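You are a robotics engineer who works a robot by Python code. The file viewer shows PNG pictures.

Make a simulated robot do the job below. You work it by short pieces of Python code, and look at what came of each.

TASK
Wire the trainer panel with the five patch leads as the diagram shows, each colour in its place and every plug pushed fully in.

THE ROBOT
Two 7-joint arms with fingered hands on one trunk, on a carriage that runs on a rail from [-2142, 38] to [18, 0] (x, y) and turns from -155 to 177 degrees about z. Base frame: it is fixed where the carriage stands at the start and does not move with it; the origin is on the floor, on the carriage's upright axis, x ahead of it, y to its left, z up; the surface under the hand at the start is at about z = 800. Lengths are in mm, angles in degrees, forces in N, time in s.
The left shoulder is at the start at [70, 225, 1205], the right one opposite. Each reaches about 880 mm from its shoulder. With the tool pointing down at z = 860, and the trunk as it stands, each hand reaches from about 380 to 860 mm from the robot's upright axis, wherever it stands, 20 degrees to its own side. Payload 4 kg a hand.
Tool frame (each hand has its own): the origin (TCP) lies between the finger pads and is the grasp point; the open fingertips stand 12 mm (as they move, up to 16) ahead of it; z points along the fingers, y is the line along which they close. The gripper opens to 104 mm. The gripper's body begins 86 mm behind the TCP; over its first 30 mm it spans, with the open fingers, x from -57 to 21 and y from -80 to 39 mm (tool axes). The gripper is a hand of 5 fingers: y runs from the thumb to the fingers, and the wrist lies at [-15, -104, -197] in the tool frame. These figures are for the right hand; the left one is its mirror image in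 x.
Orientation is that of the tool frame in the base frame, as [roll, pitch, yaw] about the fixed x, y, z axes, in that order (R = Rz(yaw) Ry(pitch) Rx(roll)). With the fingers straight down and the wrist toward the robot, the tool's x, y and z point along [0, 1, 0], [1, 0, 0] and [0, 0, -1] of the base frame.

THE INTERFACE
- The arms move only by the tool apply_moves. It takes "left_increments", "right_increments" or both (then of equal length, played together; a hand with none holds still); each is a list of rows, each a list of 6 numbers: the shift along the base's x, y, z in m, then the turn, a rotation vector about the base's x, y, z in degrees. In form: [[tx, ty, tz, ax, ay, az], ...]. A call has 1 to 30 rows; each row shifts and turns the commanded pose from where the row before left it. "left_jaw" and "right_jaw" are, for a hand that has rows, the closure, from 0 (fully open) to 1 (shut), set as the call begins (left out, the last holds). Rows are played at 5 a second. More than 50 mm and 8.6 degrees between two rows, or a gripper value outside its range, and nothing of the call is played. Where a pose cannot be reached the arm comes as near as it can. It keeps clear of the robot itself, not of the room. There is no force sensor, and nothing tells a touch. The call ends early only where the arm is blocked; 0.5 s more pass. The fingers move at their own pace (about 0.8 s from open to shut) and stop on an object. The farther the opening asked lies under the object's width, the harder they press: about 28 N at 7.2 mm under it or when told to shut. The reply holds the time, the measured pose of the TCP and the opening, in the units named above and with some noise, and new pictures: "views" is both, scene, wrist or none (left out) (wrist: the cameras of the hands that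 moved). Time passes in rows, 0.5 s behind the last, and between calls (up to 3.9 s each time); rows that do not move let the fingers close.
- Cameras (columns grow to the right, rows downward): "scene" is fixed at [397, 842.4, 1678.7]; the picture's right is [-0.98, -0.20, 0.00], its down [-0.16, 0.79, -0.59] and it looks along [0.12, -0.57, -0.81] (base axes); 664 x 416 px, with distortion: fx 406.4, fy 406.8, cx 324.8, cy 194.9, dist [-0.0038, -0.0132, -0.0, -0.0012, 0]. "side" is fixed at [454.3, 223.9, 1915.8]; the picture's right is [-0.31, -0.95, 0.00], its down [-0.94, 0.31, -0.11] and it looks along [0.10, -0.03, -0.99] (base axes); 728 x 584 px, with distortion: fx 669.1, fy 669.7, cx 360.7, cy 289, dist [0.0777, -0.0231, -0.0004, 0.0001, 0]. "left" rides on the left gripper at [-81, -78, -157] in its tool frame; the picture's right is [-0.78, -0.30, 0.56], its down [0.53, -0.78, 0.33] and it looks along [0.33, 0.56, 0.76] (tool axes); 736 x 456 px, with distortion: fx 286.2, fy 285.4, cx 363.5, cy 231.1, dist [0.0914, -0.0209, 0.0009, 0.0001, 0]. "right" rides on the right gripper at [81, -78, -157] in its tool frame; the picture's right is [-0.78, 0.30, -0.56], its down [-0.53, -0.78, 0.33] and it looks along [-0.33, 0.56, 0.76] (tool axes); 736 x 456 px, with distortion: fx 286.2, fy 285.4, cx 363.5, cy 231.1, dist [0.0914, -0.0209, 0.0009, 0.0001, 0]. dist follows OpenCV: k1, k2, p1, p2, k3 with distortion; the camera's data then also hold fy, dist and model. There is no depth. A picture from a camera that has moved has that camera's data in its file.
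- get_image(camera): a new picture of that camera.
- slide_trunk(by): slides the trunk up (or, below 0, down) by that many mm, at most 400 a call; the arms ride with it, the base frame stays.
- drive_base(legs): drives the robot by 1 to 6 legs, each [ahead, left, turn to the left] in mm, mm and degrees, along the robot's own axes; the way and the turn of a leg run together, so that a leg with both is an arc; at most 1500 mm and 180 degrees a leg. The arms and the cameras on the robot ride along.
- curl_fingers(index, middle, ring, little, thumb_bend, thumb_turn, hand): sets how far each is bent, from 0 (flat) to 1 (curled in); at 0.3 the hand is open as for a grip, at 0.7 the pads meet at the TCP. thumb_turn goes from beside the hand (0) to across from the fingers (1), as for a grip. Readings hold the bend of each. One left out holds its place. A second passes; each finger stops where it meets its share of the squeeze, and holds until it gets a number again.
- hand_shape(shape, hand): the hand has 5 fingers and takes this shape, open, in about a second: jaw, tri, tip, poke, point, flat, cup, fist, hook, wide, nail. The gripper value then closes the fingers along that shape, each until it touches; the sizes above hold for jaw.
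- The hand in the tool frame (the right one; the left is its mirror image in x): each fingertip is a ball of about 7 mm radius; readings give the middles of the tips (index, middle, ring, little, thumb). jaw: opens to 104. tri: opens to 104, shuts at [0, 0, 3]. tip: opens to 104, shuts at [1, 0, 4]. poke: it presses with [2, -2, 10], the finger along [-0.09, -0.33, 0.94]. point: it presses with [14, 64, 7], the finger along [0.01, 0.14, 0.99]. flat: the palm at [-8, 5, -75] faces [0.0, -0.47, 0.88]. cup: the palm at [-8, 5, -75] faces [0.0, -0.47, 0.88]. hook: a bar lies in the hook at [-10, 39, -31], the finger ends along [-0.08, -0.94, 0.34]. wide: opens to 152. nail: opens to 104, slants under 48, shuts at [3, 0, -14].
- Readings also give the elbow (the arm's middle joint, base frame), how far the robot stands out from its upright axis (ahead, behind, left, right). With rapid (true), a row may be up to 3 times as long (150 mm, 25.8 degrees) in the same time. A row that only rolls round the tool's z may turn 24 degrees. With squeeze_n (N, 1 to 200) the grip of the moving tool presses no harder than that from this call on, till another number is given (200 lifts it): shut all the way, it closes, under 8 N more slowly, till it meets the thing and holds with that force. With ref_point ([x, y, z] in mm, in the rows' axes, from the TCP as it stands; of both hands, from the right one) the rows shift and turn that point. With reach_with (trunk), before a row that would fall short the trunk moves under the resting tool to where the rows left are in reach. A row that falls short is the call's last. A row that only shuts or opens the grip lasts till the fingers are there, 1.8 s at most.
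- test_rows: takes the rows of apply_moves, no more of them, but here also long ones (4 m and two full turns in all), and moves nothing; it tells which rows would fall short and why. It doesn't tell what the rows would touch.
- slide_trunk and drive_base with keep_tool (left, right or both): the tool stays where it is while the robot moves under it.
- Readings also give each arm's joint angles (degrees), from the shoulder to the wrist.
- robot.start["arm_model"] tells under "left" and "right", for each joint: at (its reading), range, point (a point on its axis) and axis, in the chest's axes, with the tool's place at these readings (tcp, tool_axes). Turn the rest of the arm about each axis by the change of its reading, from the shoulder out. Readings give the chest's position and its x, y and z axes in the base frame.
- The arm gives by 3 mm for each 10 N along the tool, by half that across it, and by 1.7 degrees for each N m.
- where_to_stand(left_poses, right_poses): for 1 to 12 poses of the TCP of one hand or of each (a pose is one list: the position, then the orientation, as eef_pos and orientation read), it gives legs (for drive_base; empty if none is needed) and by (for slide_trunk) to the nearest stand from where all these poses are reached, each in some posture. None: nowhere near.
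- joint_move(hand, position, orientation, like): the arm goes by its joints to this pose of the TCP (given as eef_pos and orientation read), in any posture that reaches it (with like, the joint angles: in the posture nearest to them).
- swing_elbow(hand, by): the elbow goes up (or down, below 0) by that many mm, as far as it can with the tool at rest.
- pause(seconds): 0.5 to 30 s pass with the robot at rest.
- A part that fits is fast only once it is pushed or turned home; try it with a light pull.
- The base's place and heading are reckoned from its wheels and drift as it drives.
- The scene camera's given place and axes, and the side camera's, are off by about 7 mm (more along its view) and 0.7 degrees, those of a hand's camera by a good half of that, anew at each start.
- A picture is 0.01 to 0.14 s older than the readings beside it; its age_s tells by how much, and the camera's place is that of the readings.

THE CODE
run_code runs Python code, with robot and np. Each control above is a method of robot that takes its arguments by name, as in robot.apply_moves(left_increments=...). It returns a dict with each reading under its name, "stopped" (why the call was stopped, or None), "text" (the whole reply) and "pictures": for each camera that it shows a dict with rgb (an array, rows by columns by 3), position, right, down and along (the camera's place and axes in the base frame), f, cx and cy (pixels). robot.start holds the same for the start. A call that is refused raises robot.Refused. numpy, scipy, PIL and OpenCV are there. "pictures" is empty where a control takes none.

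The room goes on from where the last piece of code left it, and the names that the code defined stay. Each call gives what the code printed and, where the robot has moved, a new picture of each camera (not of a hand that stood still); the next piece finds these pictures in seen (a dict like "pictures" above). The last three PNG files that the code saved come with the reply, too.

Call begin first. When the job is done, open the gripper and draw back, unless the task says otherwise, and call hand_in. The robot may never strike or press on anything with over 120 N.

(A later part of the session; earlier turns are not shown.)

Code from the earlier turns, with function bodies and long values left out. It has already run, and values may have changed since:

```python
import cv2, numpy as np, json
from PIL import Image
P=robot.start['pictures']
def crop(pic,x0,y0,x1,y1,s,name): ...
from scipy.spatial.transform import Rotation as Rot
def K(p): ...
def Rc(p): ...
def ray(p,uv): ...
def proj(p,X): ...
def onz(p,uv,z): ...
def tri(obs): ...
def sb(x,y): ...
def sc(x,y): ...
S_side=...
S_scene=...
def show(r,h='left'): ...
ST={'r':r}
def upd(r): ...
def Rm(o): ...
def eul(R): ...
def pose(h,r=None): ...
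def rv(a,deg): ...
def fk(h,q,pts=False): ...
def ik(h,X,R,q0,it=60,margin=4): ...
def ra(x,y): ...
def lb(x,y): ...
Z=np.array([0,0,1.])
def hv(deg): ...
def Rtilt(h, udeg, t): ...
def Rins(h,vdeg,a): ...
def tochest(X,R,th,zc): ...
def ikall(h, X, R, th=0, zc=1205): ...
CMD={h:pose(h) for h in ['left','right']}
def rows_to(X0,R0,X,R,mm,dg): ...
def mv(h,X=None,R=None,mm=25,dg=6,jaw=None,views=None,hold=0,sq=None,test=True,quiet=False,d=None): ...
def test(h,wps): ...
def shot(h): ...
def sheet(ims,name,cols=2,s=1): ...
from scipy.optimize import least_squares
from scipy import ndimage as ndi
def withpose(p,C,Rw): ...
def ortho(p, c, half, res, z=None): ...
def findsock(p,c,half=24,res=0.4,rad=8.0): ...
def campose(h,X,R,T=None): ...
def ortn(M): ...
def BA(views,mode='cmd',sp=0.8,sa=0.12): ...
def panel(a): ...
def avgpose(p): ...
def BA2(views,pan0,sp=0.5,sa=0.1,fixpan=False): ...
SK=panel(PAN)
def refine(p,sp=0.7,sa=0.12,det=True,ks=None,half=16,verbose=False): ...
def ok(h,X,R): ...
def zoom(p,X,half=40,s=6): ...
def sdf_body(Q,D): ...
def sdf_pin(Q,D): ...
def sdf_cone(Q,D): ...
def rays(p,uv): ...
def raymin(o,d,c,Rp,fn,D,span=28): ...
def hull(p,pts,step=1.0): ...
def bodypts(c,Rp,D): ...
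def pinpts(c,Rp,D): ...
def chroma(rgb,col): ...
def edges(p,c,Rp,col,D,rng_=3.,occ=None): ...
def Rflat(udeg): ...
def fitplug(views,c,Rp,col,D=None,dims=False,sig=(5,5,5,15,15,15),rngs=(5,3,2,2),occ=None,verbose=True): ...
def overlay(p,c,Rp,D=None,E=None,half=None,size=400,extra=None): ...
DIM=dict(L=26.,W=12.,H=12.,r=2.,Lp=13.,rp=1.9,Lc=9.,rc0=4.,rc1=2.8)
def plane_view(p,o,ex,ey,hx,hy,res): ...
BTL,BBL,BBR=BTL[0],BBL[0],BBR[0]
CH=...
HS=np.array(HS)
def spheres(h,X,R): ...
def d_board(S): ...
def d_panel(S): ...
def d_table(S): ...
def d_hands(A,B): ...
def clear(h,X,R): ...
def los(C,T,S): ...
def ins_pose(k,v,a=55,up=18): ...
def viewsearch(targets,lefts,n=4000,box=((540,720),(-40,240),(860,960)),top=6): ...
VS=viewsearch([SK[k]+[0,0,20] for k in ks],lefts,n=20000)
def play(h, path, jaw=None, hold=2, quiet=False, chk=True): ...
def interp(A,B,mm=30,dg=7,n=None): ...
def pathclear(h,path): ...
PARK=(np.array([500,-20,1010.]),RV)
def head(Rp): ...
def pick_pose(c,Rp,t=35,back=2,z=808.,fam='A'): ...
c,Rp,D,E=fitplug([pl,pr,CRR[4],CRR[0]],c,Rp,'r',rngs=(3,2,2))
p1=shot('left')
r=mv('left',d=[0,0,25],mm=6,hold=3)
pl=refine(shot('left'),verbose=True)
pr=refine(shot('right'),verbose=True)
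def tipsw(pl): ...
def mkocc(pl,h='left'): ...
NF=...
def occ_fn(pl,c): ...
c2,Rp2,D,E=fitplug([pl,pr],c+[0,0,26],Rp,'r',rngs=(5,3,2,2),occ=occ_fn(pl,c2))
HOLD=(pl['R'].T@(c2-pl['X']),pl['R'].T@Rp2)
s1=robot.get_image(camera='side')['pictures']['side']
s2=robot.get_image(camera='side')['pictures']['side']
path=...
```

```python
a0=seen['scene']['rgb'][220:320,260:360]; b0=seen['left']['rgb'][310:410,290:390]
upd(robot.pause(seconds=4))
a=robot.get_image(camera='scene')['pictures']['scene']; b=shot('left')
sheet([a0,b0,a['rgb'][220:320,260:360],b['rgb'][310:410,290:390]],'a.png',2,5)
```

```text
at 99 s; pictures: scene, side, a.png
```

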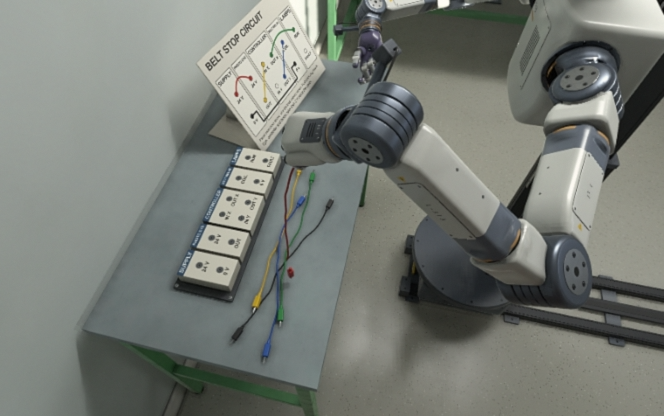

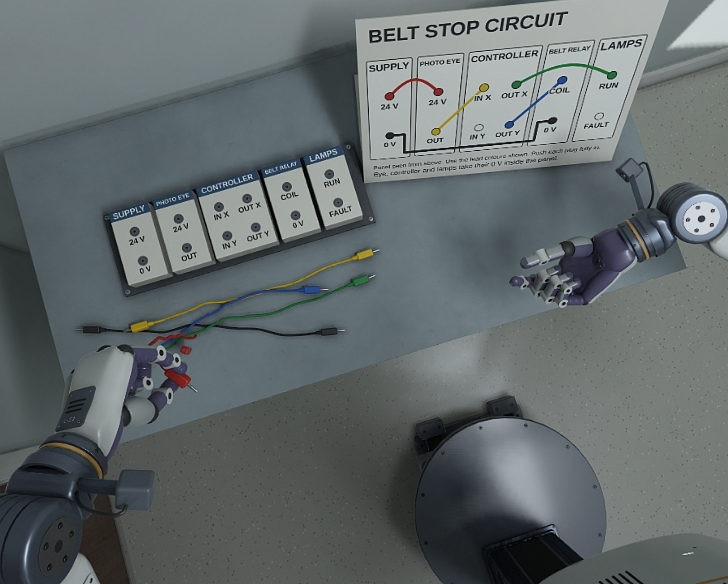

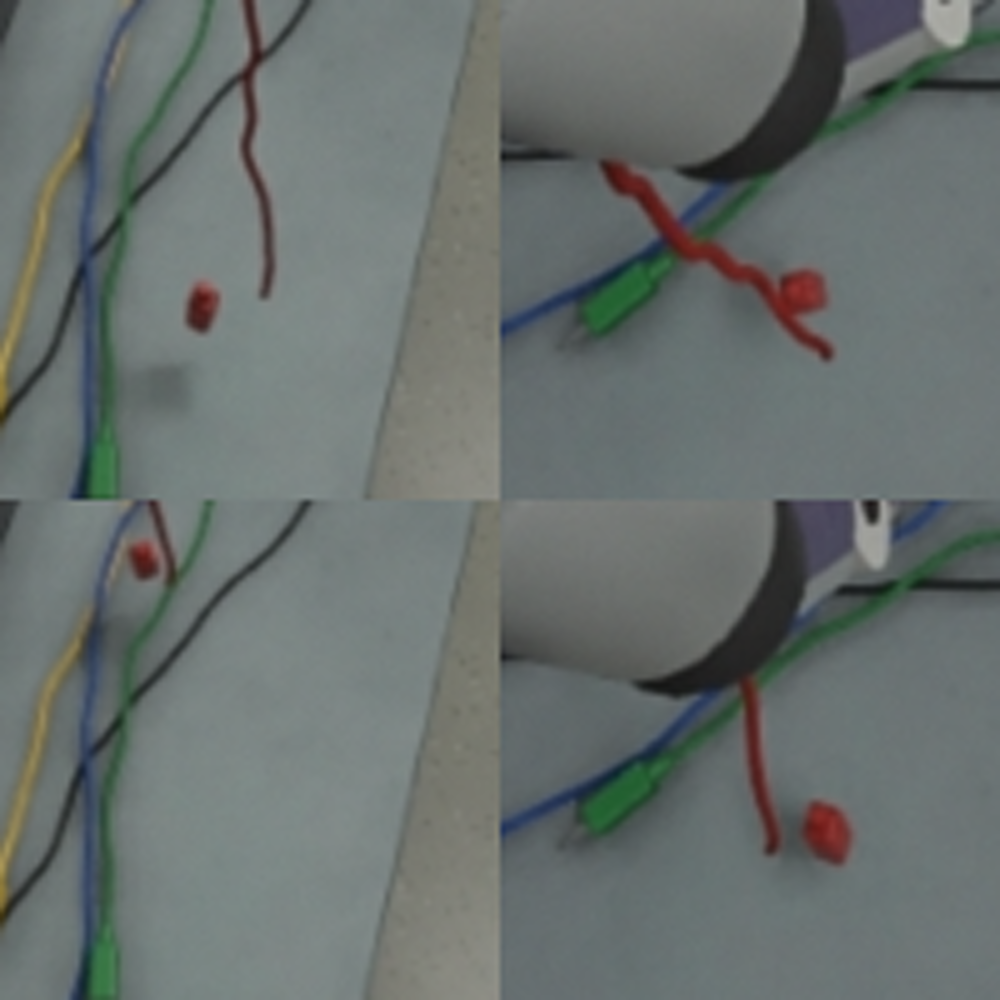

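```python
A=([515,420,1120],Rtilt('left',-95,25)); B=([510,200,900],Rtilt('left',-90,30))
play('left',interp(CMD['left'],A,mm=20)+interp((np.array(A[0],float),A[1]),B,mm=20),hold=4,chk=False); show(ST['r'])
pl=refine(shot('left'),verbose=True); pr=refine(shot('right'),verbose=True)
sheet([zoom(pl,pl['X'],60,5)[0],zoom(pr,pl['X'],60,5)[0]],'a.png')
```

```text
left at [510.6 199.6 898. ] err [ 0.6 -0.4 -2. ] ang 0.45 w 4.8 q [ 22  58 -33 118  53 -51  54] zc 1200.8
left [510.6, 199.6, 898.0] [179.7, 29.9, 90.2] w 4.8 tip bend [0.71, 1.0, 1.0, 1.0, 0.67, 1.0] 
  tips [[-4.8, 5.0, 3.5], [8.5, -2.5, -58.0], [25.3, -4.5, -65.4], [36.7, -4.9, -71.4], [12.1, -9.3, 0.9]] 
  q [21.6, 58.4, -33.3, 118.4, 52.6, -51.0, 54.2] stopped None t 108.4
refine left 12 socks; X [510.7 199.5 898.8] X-cmd [ 0.7 -0.5 -1.2] d [-0.07, 0.21, -0.15, 0.09, -0.01, -0.07] rms px 0.03
refine right 10 socks; X [ 500.8  -21.8 1009.8] X-cmd [ 0.8 -1.8 -0.2] d [1.09, -1.39, -0.7, 0.03, 0.01, 0.01] rms px 0.09
at 108 s; pictures: scene, left, side, a.png
```

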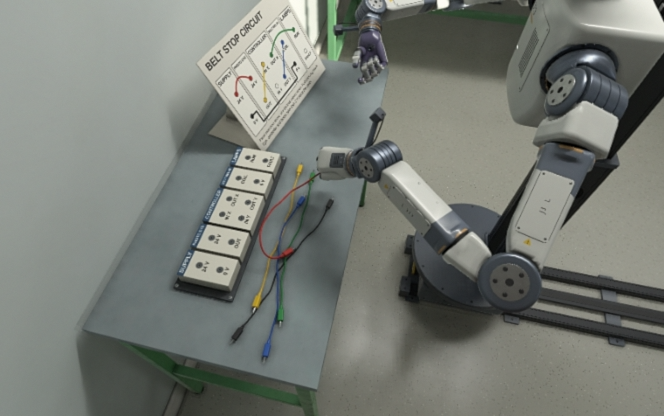

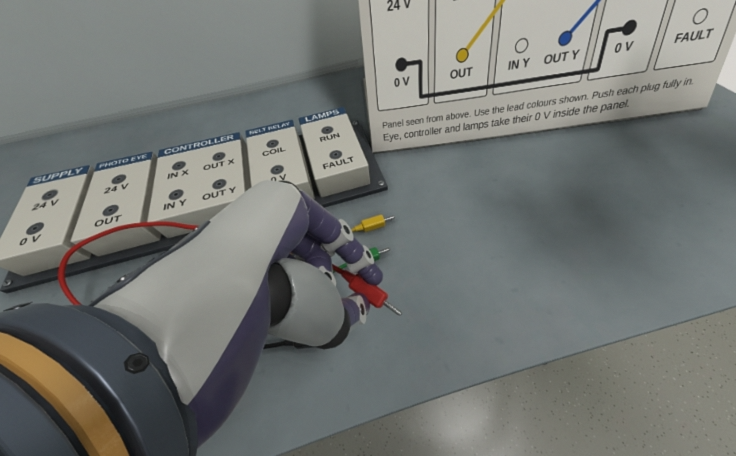

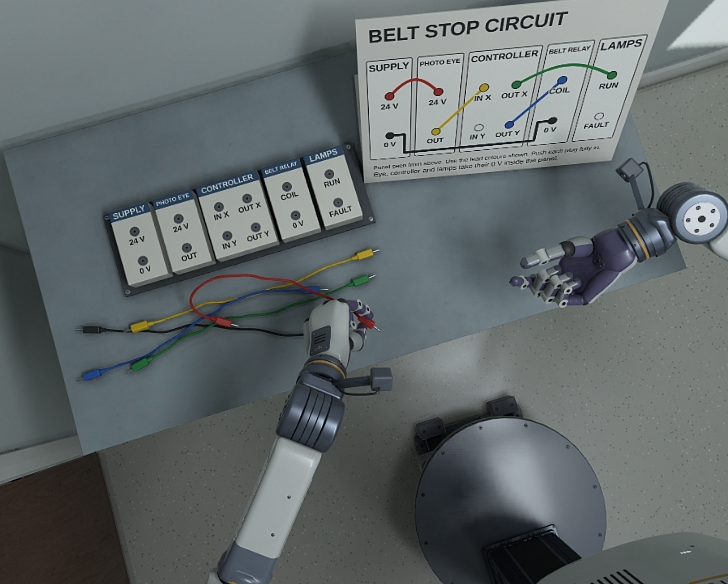

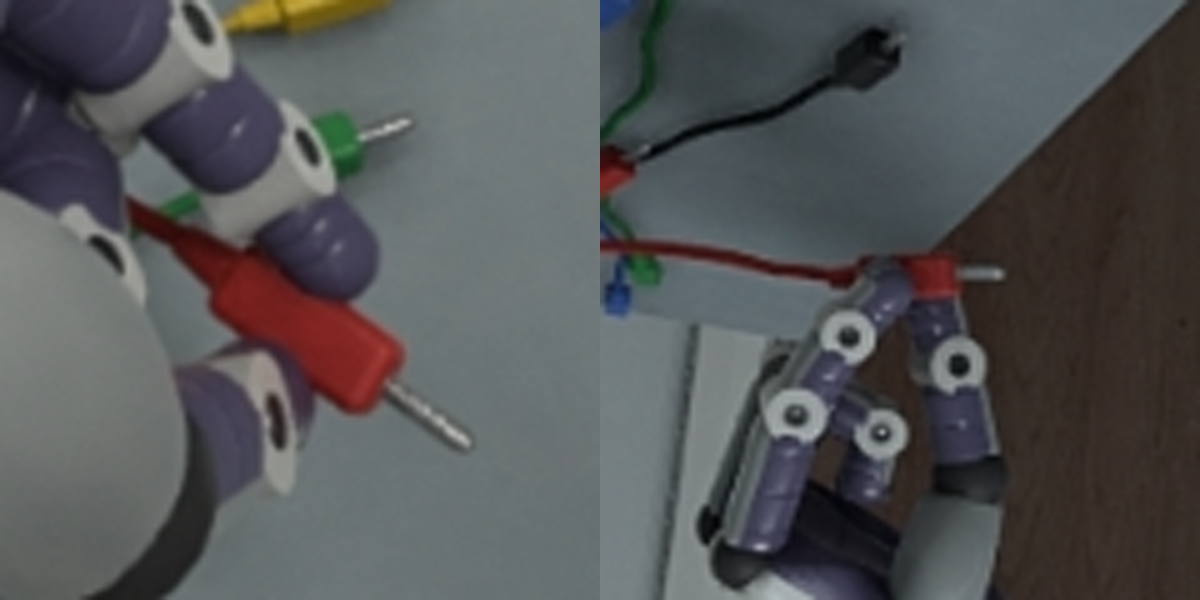

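```python
mv('left',[525,140,825],Rtilt('left',-90,30),mm=12,hold=2)
ims=[]
for sq in [16,10,6]:
    r=mv('left',jaw=1.0,sq=sq,hold=6,quiet=True); print(sq,r['left_width'],r['left_fingertips'][0],r['left_fingertips'][4])
    p=shot('left'); ims.append(p['rgb'][230:350,310:430])
sheet(ims,'a.png',3,4)
```

```text
left at [525.5 138.8 823.9] err [ 0.5 -1.2 -1.1] ang 0.45 w 4.8 q [ 20  44 -40 110  38 -50  55] el [171 453 971] zc 1200.8
16 5.5 [-1.7, 6.5, 2.9] [10.2, -11.9, 2.0]
10 6.4 [-2.3, 7.8, 3.9] [6.4, -12.4, 2.2]
6 6.3 [-1.4, 8.8, 4.1] [4.3, -12.3, 3.3]
at 115 s; pictures: scene, left, side, a.png
```

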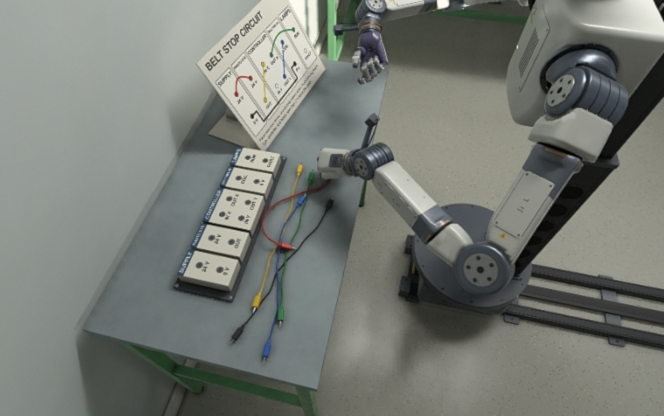

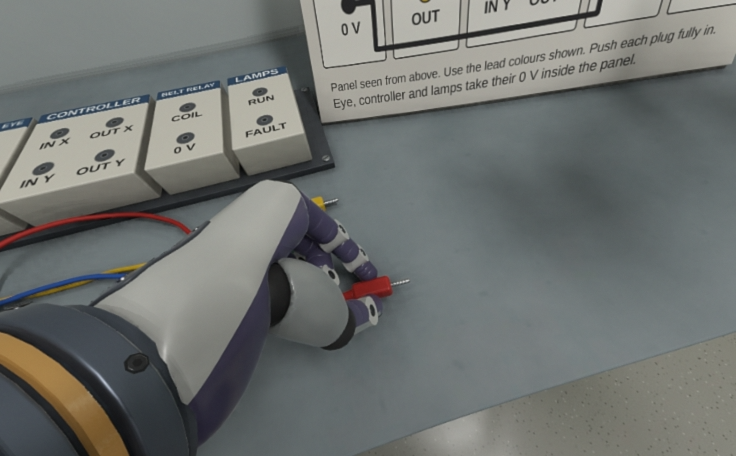

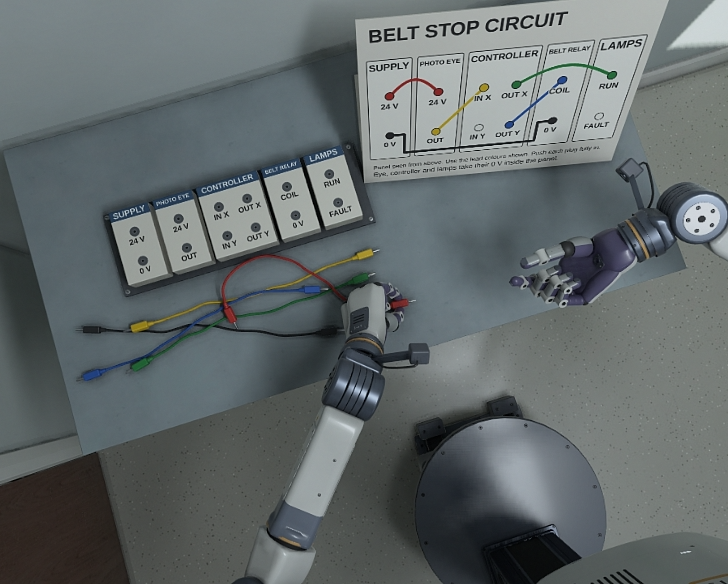

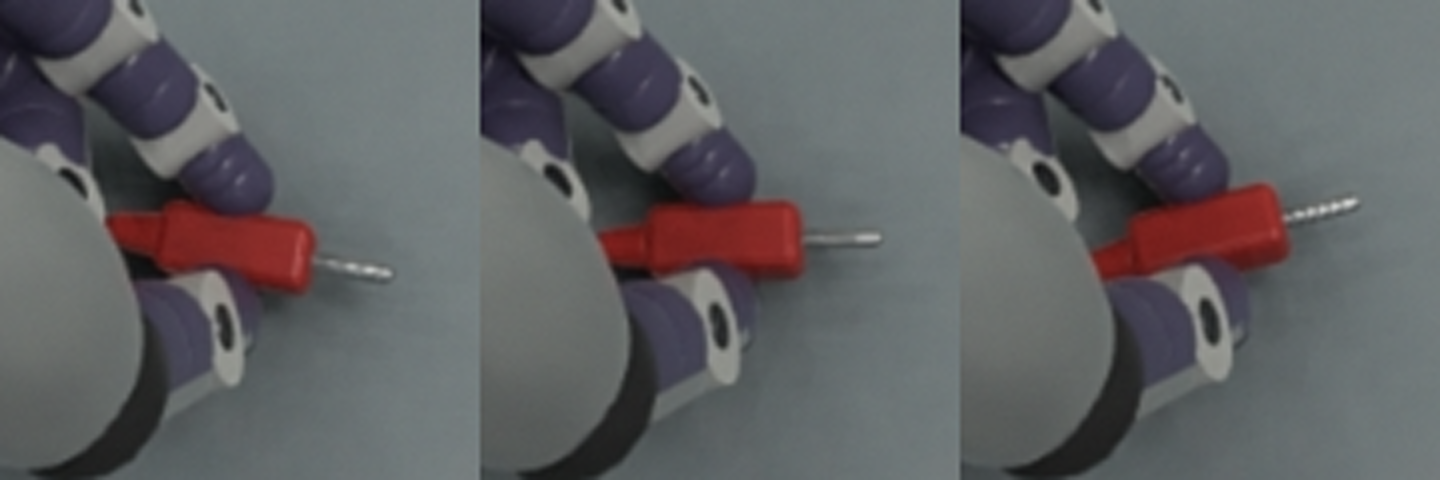

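```python
mv('left',d=[0,0,-11.5],mm=4,hold=2)
mv('left',jaw=0.75,hold=5)
mv('left',d=[0,0,12],mm=6,hold=3)
pl=refine(shot('left'),verbose=True); pr=refine(shot('right'),verbose=True)
def blob(p,col,c,z=806,half=30,res=0.4,thr=None):
    # rough plug pose from a top view: thickest part of the colour blob
    im,X=ortho(p,[c[0],c[1],z],half,res); F=chroma(im,col); bad=(im[...,1]<30)&(im[...,0]>200)&(im[...,2]>200)
    thr=thr if thr is not None else {'r':35,'g':20,'b':30,'y':45,'k':-50}[col]
    M=(F>thr)&~bad; dt=ndi.distance_transform_edt(M)*res; core=dt>3.8
    lab,n=ndi.label(core)
    if n==0: return None
    k=1+np.argmax(ndi.sum(core,lab,range(1,n+1))); Q=X[lab==k]; m=Q.mean(0); w,v=np.linalg.eigh(np.cov((Q-m)[:,:2].T)); u=v[:,1]
    rest=X[M&(np.linalg.norm(X-m,axis=-1)>16)&(np.linalg.norm(X-m,axis=-1)<28)]
    if len(rest) and ((rest-m)[:,:2]@u).mean()>0: u=-u
    return m,np.degrees(np.arctan2(u[1],u[0]))
m,hd=blob(pr,'r',[525,135]); print(m,hd)
c,Rp,D,E=fitplug([pl,pr],m,Rflat(hd),'r',rngs=(6,3,2,2),occ=occ_fn(pl,m))
sheet([overlay(p,c,Rp,E=e,half=hf,size=600,extra=tipsw(pl)) for p,e,hf in zip([pl,pr],E,[45,40])],'a.png',2)
```

```text
left at [525.1 138.6 814.7] err [ 0.1 -1.4  1.2] ang 0.45 w 5.4 q [ 20  44 -40 109  38 -48  55] el [173 452 968] zc 1201.2
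left at [524.6 137.9 812.6] err [-0.4 -2.1 -0.9] ang 0.45 w 25.4 q [ 20  44 -40 109  38 -48  55] el [171 452 967] zc 1200.9
left at [525.1 138.6 824.4] err [ 0.1 -1.4 -1.1] ang 0.45 w 26.9 q [ 20  44 -40 110  38 -50  55] el [173 454 968] zc 1200.8
refine left 8 socks; X [525.2 138.2 824.9] X-cmd [ 0.2 -1.8 -0.6] d [0.06, -0.15, -0.01, 0.09, -0.02, -0.09] rms px 0.02
refine right 10 socks; X [ 500.7  -21.7 1009.9] X-cmd [ 0.7 -1.7 -0.1] d [1.09, -1.38, -0.67, 0.03, 0.01, 0.01] rms px 0.10
[519.2 131.4 806. ] -125.6890786608701
r c [519.  127.9 806.3] head -138.6 pitch -0.5 roll 15.7 n [61, 53] mad px 0.11
at 120 s; pictures: scene, left, side, a.png
```

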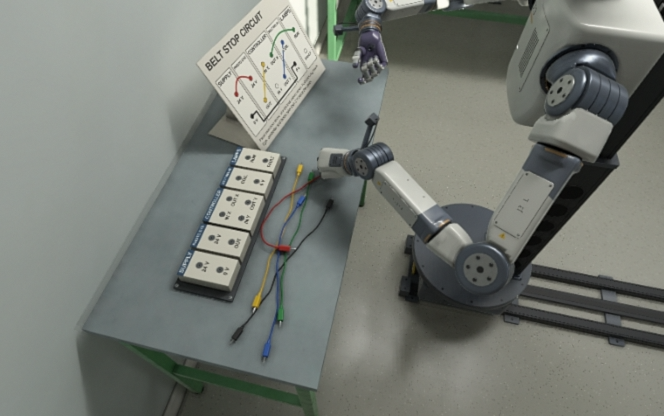

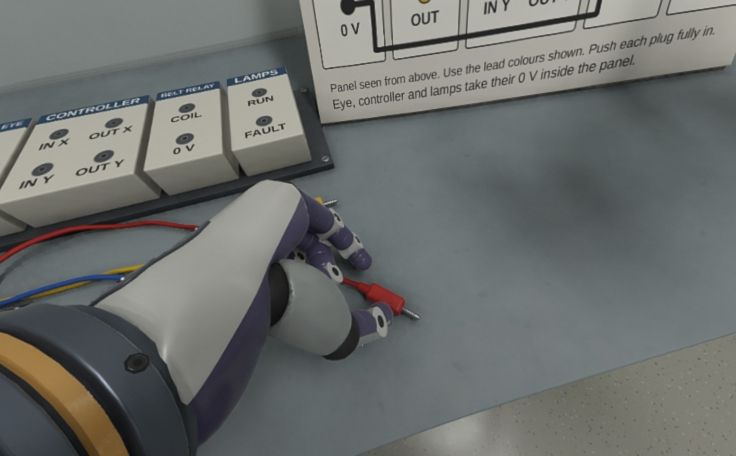

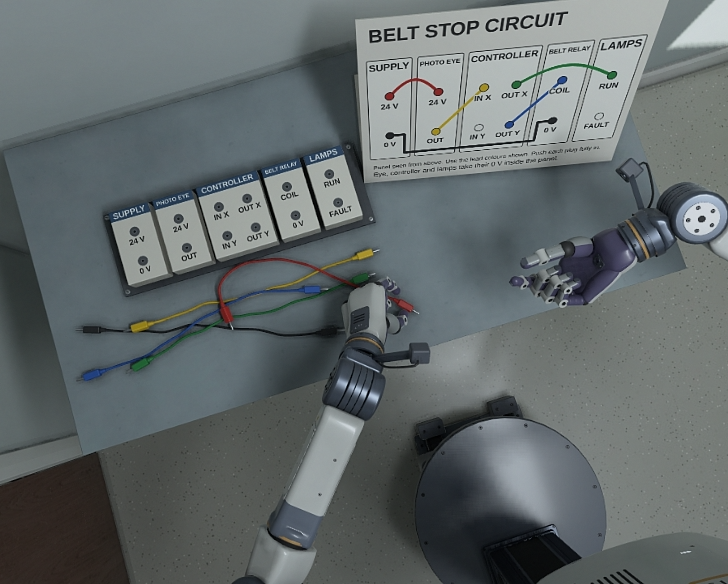

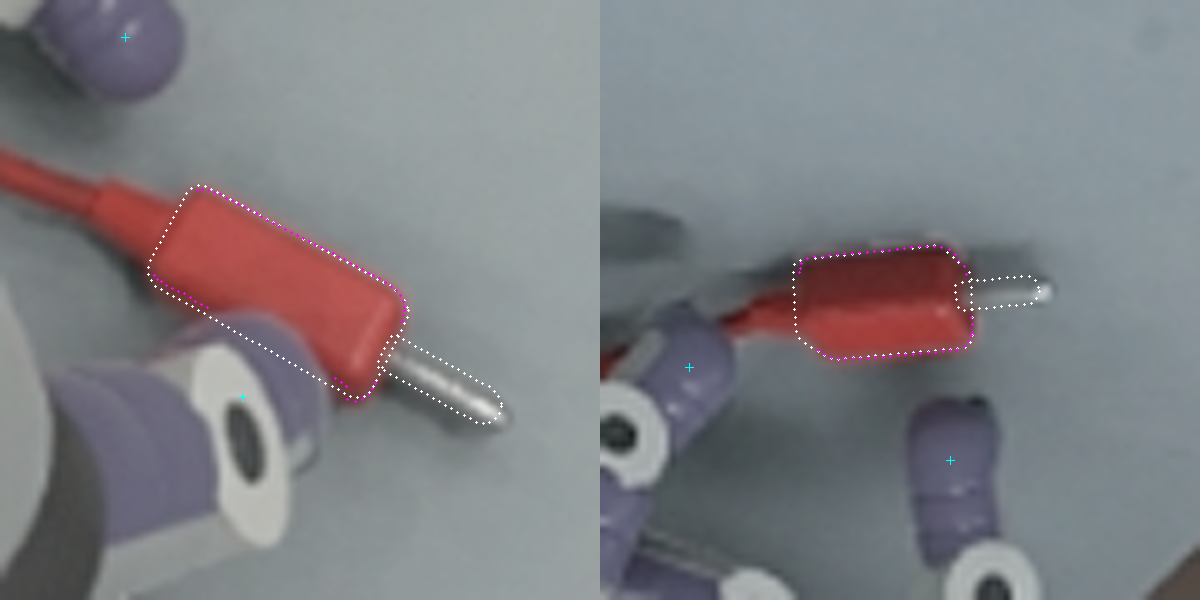

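```python
DIM['Lp']=14.
def grab(c,Rp,col,t=35,fam='A',back=2,z=807.,sq=9,jaw=0.76,lift=20,pre=14,R=None):
    X,R_=pick_pose(c,Rp,t,back,z,fam)
    if np.linalg.norm(CMD['left'][0]-X-[0,0,pre])>0.3 or not np.allclose(CMD['left'][1],R_,atol=1e-3):
        play('left',interp(CMD['left'],(X+[0,0,pre],R_),mm=12,dg=6),jaw=jaw,hold=3,quiet=True)
    pl=refine(shot('left')); e=pl['X']-CMD['left'][0]; print('pose error',e,'socks',len(pl['obs']))
    mv('left',X-e,R_,mm=5,hold=2,quiet=True)
    r=mv('left',jaw=1.0,sq=sq,hold=8,quiet=True); print('closed',r['left_width'],r['left_fingertips'][0],r['left_fingertips'][4],'z',r['left_eef_pos'][2]-CMD['left'][0][2])
    r=mv('left',d=[0,0,lift],mm=5,hold=3,quiet=True); print('lifted',r['left_width'],r['left_fingertips'][0],r['left_fingertips'][4])
    global HOLD
    HOLD=(R_.T@(c-X),R_.T@Rp)
def inhand(col,right=True,rngs=(5,3,2,2),sig=(3,3,3,10,15,15),extra=None,name='a.png',verbose=True):
    global HOLD,pl,pr,Ein
    pl=refine(shot('left')); V=[pl]
    if right: pr=refine(shot('right')); V.append(pr)
    c=pl['X']+pl['R']@HOLD[0]; Rp=pl['R']@HOLD[1]
    c,Rp,D,Ein=fitplug(V,c,Rp,col,rngs=rngs,sig=sig,occ=occ_fn(pl,c),verbose=verbose)
    HOLD=(pl['R'].T@(c-pl['X']),pl['R'].T@Rp)
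    if verbose: print(' socks',[len(v['obs']) for v in V],'in tool',HOLD[0],HOLD[1][:,0].round(3).tolist(),'tips in plug',((tipsw(pl)-c)@Rp).round(1).tolist(),'w',pl['w'])
    if name: sheet([overlay(p,c,Rp,E=e,size=600,extra=extra) for p,e in zip(V,Ein)],name,2)
    return c,Rp
Rp=Rflat(head(Rp))
grab(c,Rp,'r',lift=25)
c,Rp=inhand('r')
```

```text
pose error [ 0.7 -0.9  0.1] socks 1
closed 15.8 [-0.7, 10.9, 3.7] [-2.0, -11.4, 0.9] z 0.7208680391986491
lifted 15.9 [-1.2, 11.3, 2.9] [-2.2, -13.3, 2.8]
r c [517.8 126.5 828.3] head -140.2 pitch 0.3 roll 6.9 n [36, 38] mad px 0.09 
 socks [2, 10] in tool [-1.   0.4  8.3] [-0.821, -0.031, 0.57] tips in plug [[-3.3, 11.3, 3.2], [-1.7, -13.0, 6.8]] w 15.9
at 128 s; pictures: scene, left, side, a.png
```

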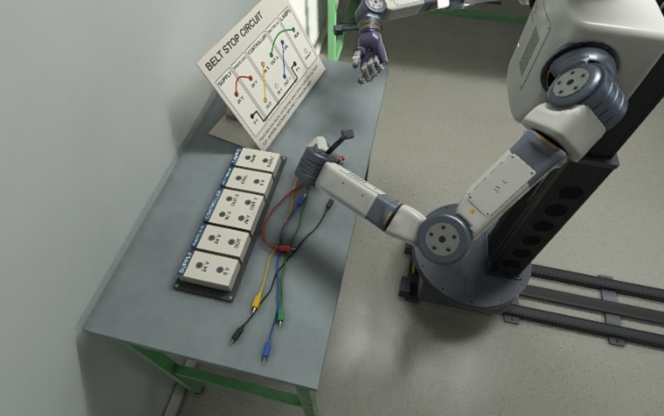

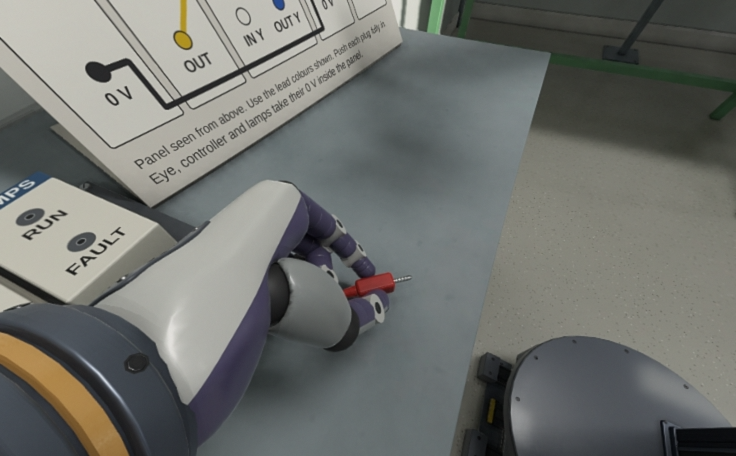

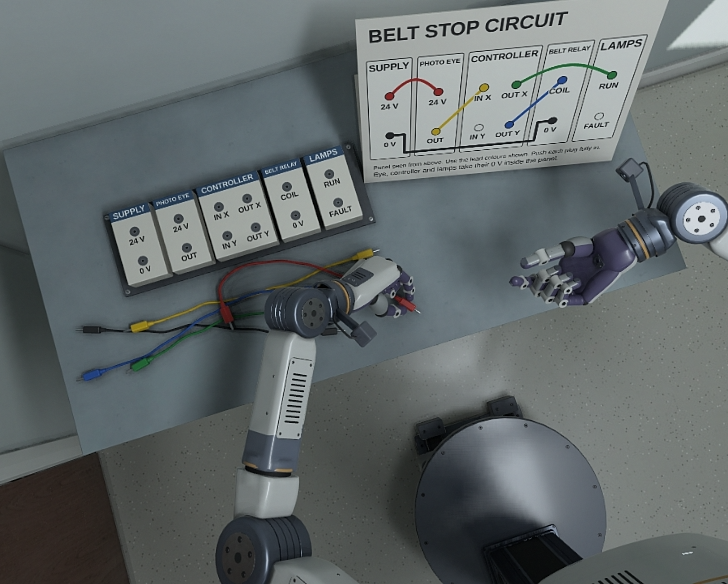

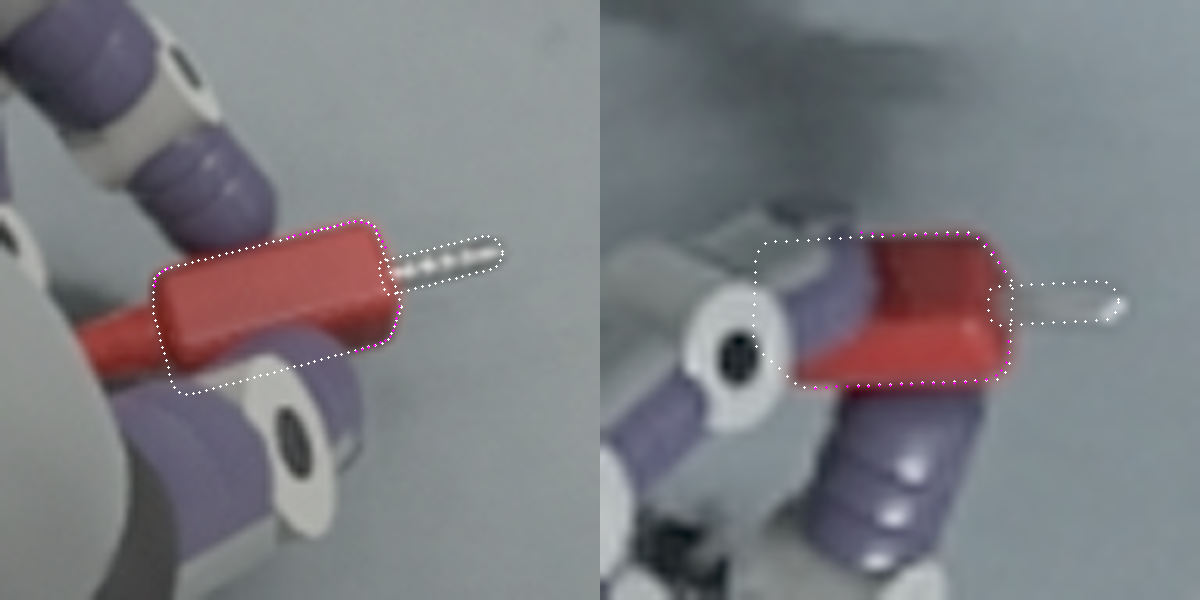

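```python
TIP=DIM['L']/2+DIM['Lp']
def ins_target(k,v,gap,fam='A',Rnear=None):
    R=Rnear if Rnear is not None else (Rins('left',v,55) if fam=='A' else Rtilt('left',v,42))
    u=HOLD[1][:,0]; R=Rot.align_vectors([-Z],[R@u])[0].as_matrix()@R
    return SK[k]+[0,0,gap]-R@(HOLD[0]+u*TIP),R
T1=ins_target('S24',45,35); print(T1[0],clear('left',*T1))
M=(np.array([600,250,930.]),Rtilt('left',-135,-5))
path=interp(CMD['left'],M,mm=15,dg=4)+interp(M,(T1[0]+[-20,-20,25],T1[1]),mm=15,dg=4); print(len(path),pathclear('left',path))
play('left',path,hold=2); mv('left',*T1,mm=10,hold=2)
path=interp(CMD['right'],VS[0]); print(pathclear('right',path)); play('right',path,hold=3)
c,Rp=inhand('r',extra=[SK['S24']])
```

```text
[763.  507.7 909.3] {'table': 100, 'panel': 58, 'board': 319, 'other': 430}
31 {'table': 32, 'panel': 69, 'board': 152, 'other': 175}
left at [744.1 485.4 931.6] err [ 1.1 -2.3 -2.7] ang 0.38 w 0.0 q [ 49  53 -49  71  43 -26 -40] zc 1204.9
left at [764.2 505.  906.6] err [ 1.2 -2.7 -2.7] ang 0.49 w 0.0 q [ 53  50 -54  59  54 -19 -51] el [ 264  475 1074] zc 1204.9
{'table': 94, 'panel': 93, 'board': 98, 'other': 127}
right at [579.7 270.2 952.3] err [ 1.  -0.7 -1.2] ang 0.36 w 25.3 q [ 58  -5 -66  48 -61  51 -53] zc 1205.2
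r c [768.7 510.1 901.4] head -24.4 pitch -89.8 roll 0.2 n [0, 0] mad px 0.00 
 socks [3, 6] in tool [-1.   0.4  8.3] [-0.821, -0.031, 0.57] tips in plug [[-1.9, 2.6, 3.7], [-4.9, -8.4, 3.7]] w 0.0
at 143 s; pictures: scene, right, left, side, a.png
```

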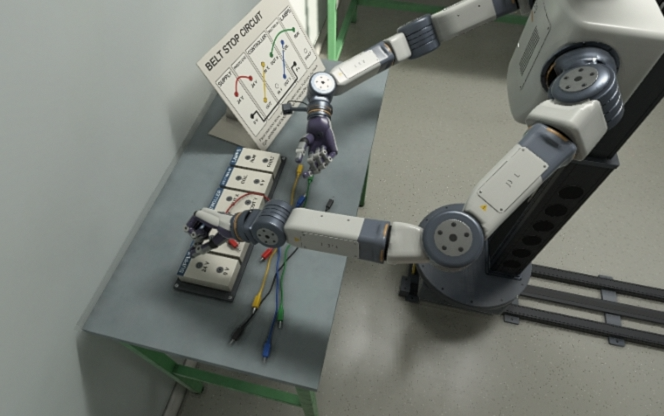

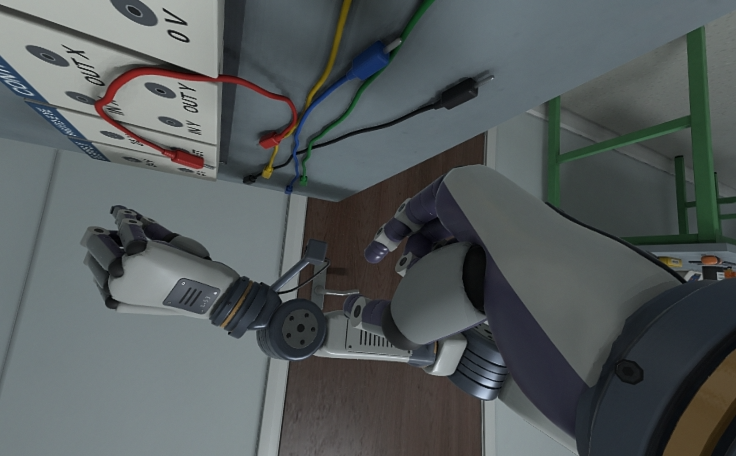

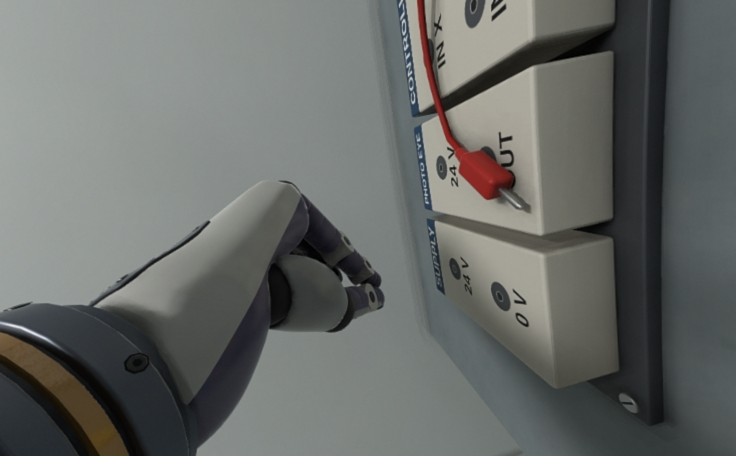

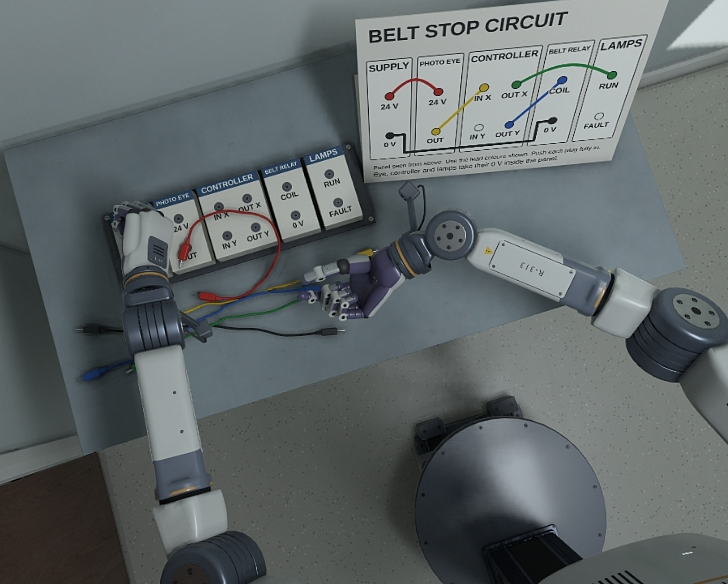

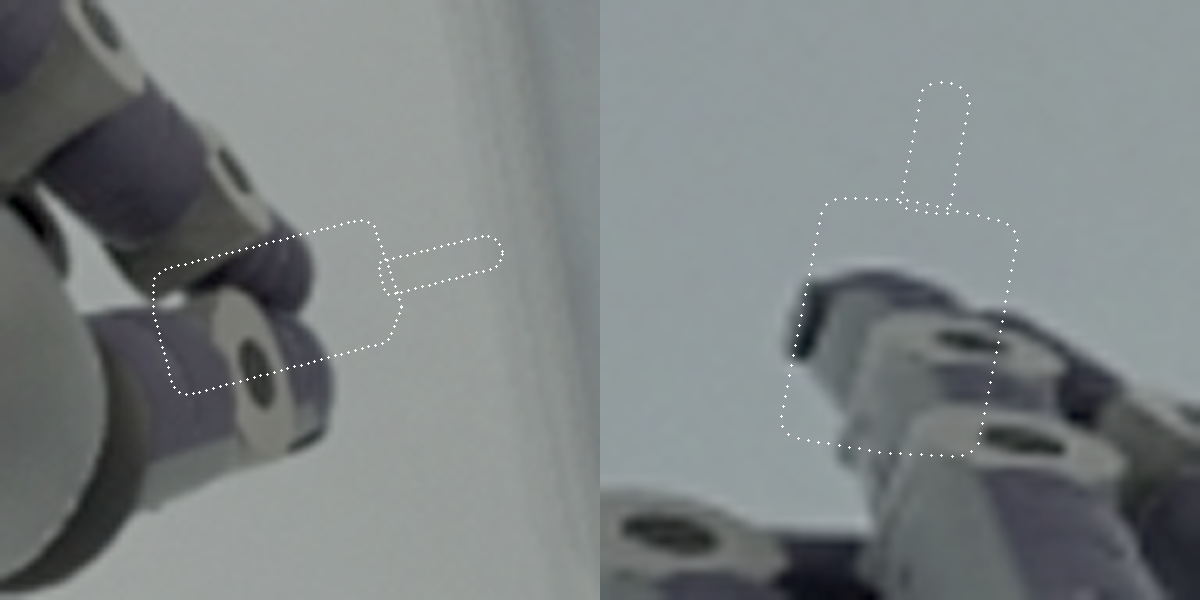

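```python
mv('left',d=[-10,0,50],jaw=0.75)
mv('right',VS[0][0]+[-20,-120,0])
Tl=(np.array([690,190,945.]),Rtilt('left',-95,0))
path=interp(CMD['left'],Tl); print(pathclear('left',path)); play('left',path,hold=3)
ims=[]
def prof():
    pl=refine(shot('left')); pr=refine(shot('right')); print(pl['w'],pl['tips'][[0,4]].tolist(),'cam',pl['R'].T@(pr['position']-pl['X']))
    im=plane_view(pr,pl['X'],pl['R'][:,1],pl['R'][:,2],(-50,50),(-50,20),0.15)
    for t in pl['tips'][[0,4]]: cv2.circle(im,(int((t[1]+50)/.15),int((t[2]+50)/.15)),int(7/.15),(255,255,255),1)
    ims.append(im)
prof(); mv('left',jaw=0.88,hold=5,quiet=True); prof()
upd(robot.hand_shape(shape='nail',hand='left'))
mv('left',jaw=0.75,hold=8,quiet=True); prof(); mv('left',jaw=0.88,hold=5,quiet=True); prof()
sheet(ims,'a.png')
```

```text
left at [754.2 507.1 959.3] err [ 1.2 -0.6  0. ] ang 0.24 w 25.6 q [ 54  54 -52  67  52 -26 -48] el [ 246  495 1091] zc 1205.2
right at [560.9 148.5 950.9] err [ 2.2 -2.4 -2.6] ang 0.36 w 25.3 q [ 55  16 -69  72 -57  50 -50] el [ 345 -303 1018] zc 1205.5
{'table': 134, 'panel': 92, 'board': 107, 'other': 86}
left at [692.  191.8 943.6] err [ 2.   1.8 -1.4] ang 0.36 w 25.6 q [ 54  28 -41  83  35 -78  27] zc 1204.9
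25.6 [[0.0, 20.4, 4.2], [0.9, -20.3, 3.1]] cam [-215.3  -23.1   -3.9]
11.0 [[-0.3, 13.4, 4.2], [-0.1, -13.9, 2.3]] cam [-215.3  -22.8   -4.1]
25.7 [[-2.8, 19.8, -13.8], [-2.0, -21.4, -15.3]] cam [-215.4  -22.7   -4.2]
13.0 [[-2.7, 14.3, -13.5], [-1.4, -14.1, -15.0]] cam [-215.3  -22.7   -4.1]
at 158 s; pictures: scene, right, left, side, a.png
```

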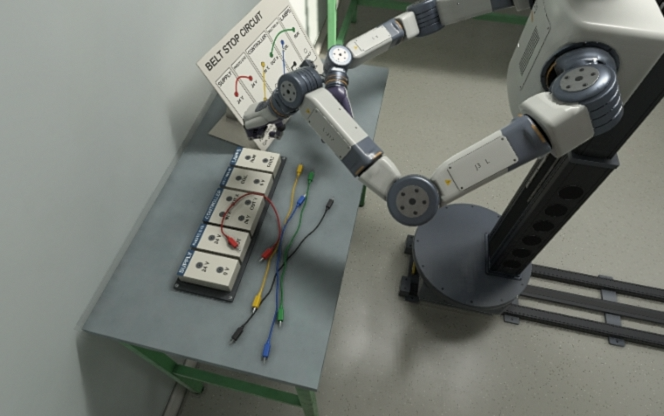

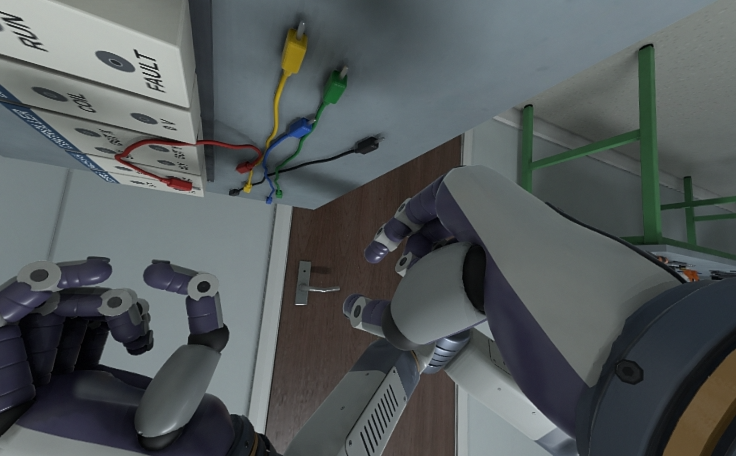

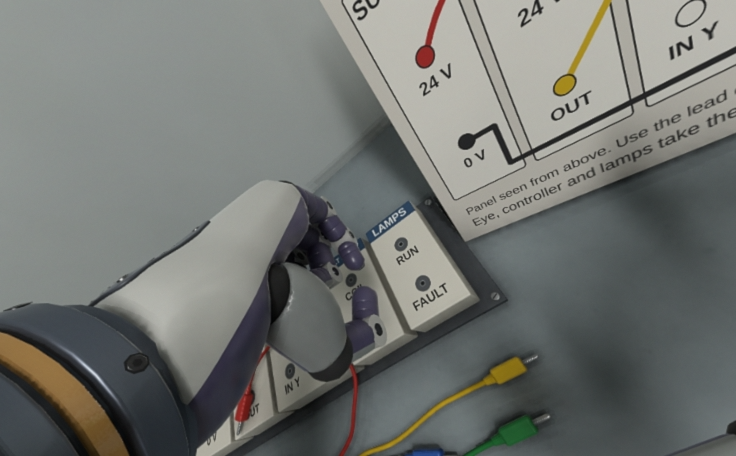

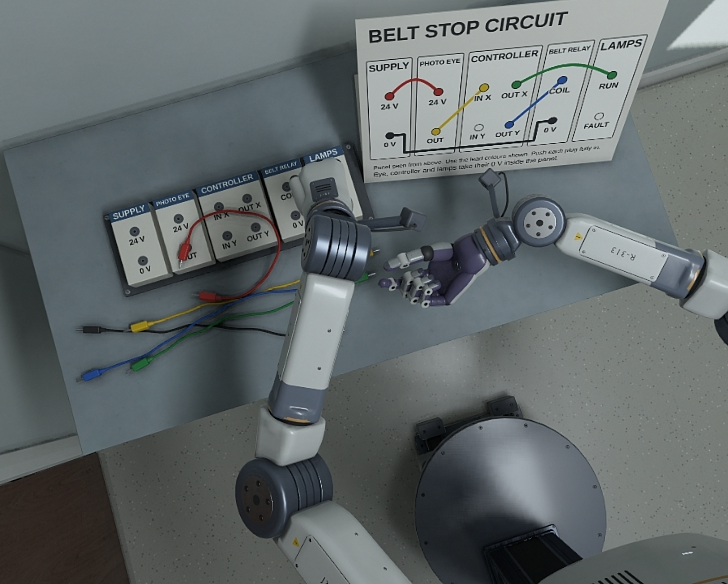

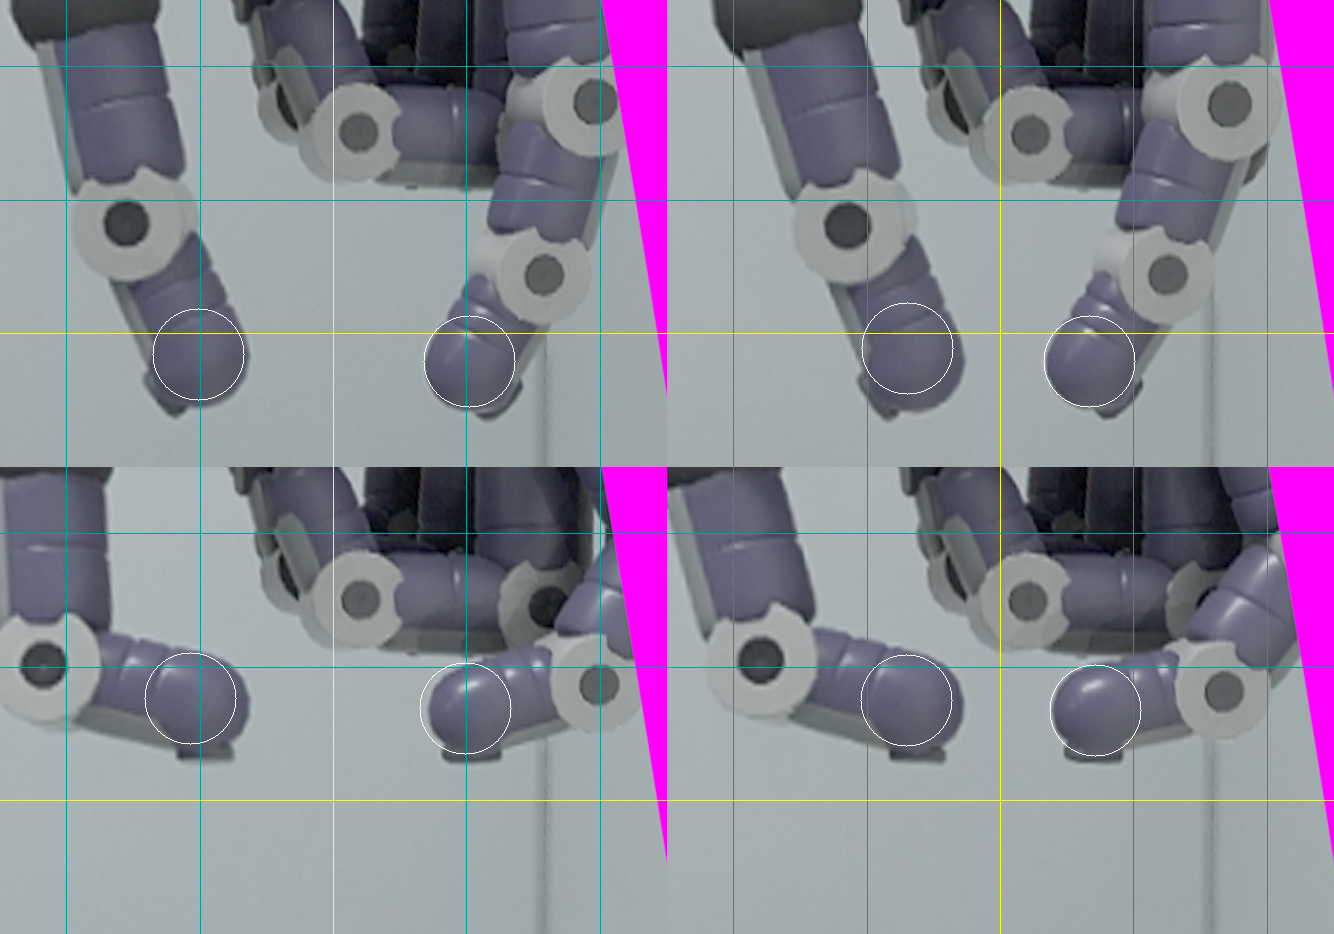

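```python
FIX={}
for nm,Sx in [('side',S_side),('scene',S_scene)]:
    p=P[nm]; ks=list(Sx)
    def mk(d): return withpose(p,p['position']+d[:3],Rot.from_rotvec(d[3:],degrees=True).as_matrix()@Rc(p).T)
    obs={k:np.array(Sx[k]) for k in ks}
    extra=([BTL,BBL],[(355,19),(364.5,182.5)]) if nm=='side' else ([BTL],[(196,64)])
    for it in range(2):
        f=least_squares(lambda d:np.r_[((proj(mk(d),[SK[k] for k in obs])-np.array(list(obs.values())))/(0.3 if it==0 else .1)).ravel(),((proj(mk(d),extra[0])-extra[1])/0.7).ravel(),d[:3]/8,d[3:]/0.8],np.zeros(6)); q=mk(f.x)
        if it==0:
            o2={k:findsock(q,SK[k],half=16) for k in ks}; o2={k:v[0] for k,v in o2.items() if v}
            if len(o2)>=8: obs=o2
    FIX[nm]=(q['position'],Rc(q).T); print(nm,f.x,len(obs),np.abs(f.fun[:2*len(obs)]).mean())
def fixed(nm): return withpose(robot.get_image(camera=nm)['pictures'][nm],*FIX[nm])
def topview(name='t.png',z=806,p=None,c=(660,350),half=(220,350),res=0.5):
    p=p or fixed('side'); im,X=ortho(p,[c[0],c[1],z],half,res); im=np.clip(255*(im/255.)**0.75,0,255).astype(np.uint8)
    for x in range(450,1000,50):
        i=int((c[0]+half[0]-x)/res); cv2.line(im,(0,i),(12,i),(255,255,255),1); cv2.putText(im,str(x),(14,i+4),0,0.4,(255,255,255))
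    for y in range(-100,750,50):
        j=int((c[1]+half[1]-y)/res); cv2.line(im,(j,0),(j,12),(255,255,255),1); cv2.putText(im,str(y),(j-12,24),0,0.4,(255,255,255))
    Image.fromarray(im).save(name); return p
mv('right',*PARK)
mv('left',[600,560,980],Rtilt('left',-80,0),hold=3,jaw=0.75)
ps=topview(); pl=refine(shot('left'),verbose=True)
m,hd=blob(pl,'r',[712,445],z=848,half=28); print(m,hd)
c,Rp,D,E=fitplug([pl,ps],m,Rflat(hd),'r',rngs=(5,3,2,2))
sheet([overlay(p,c,Rp,E=e,size=500) for p,e in zip([pl,ps],E)],'a.png',2)
```

```text
side [-0.3  1.2  6.3  0.1  0.1  0.1] 12 0.269517419384826
scene [-3.   5.   6.4  0.5 -0.4  0.5] 12 0.2873204588107588
right at [ 500.5  -21.8 1010.4] err [ 0.5 -1.8  0.4] ang 0.36 w 25.3 q [ 50  46 -61  99 -50  56 -48] el [ 268 -458 1052] zc 1204.9
left at [600.8 559.2 977.5] err [ 0.8 -0.8 -2.5] ang 0.32 w 26.2 q [ 39  63 -20  78  59 -69   8] el [ 186  523 1094] zc 1205.6
refine left 6 socks; X [601.2 559.1 977.3] X-cmd [ 1.2 -0.9 -2.7] d [0.37, -0.07, -1.05, 0.05, 0.01, -0.01] rms px 0.04
[711.6 443.2 848. ] 148.1800957010521
r c [710.  443.7 848.8] head 152.8 pitch 22.4 roll -11.4 n [57, 37] mad px 0.08
at 164 s; pictures: scene, right, left, side, t.png, a.png
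```

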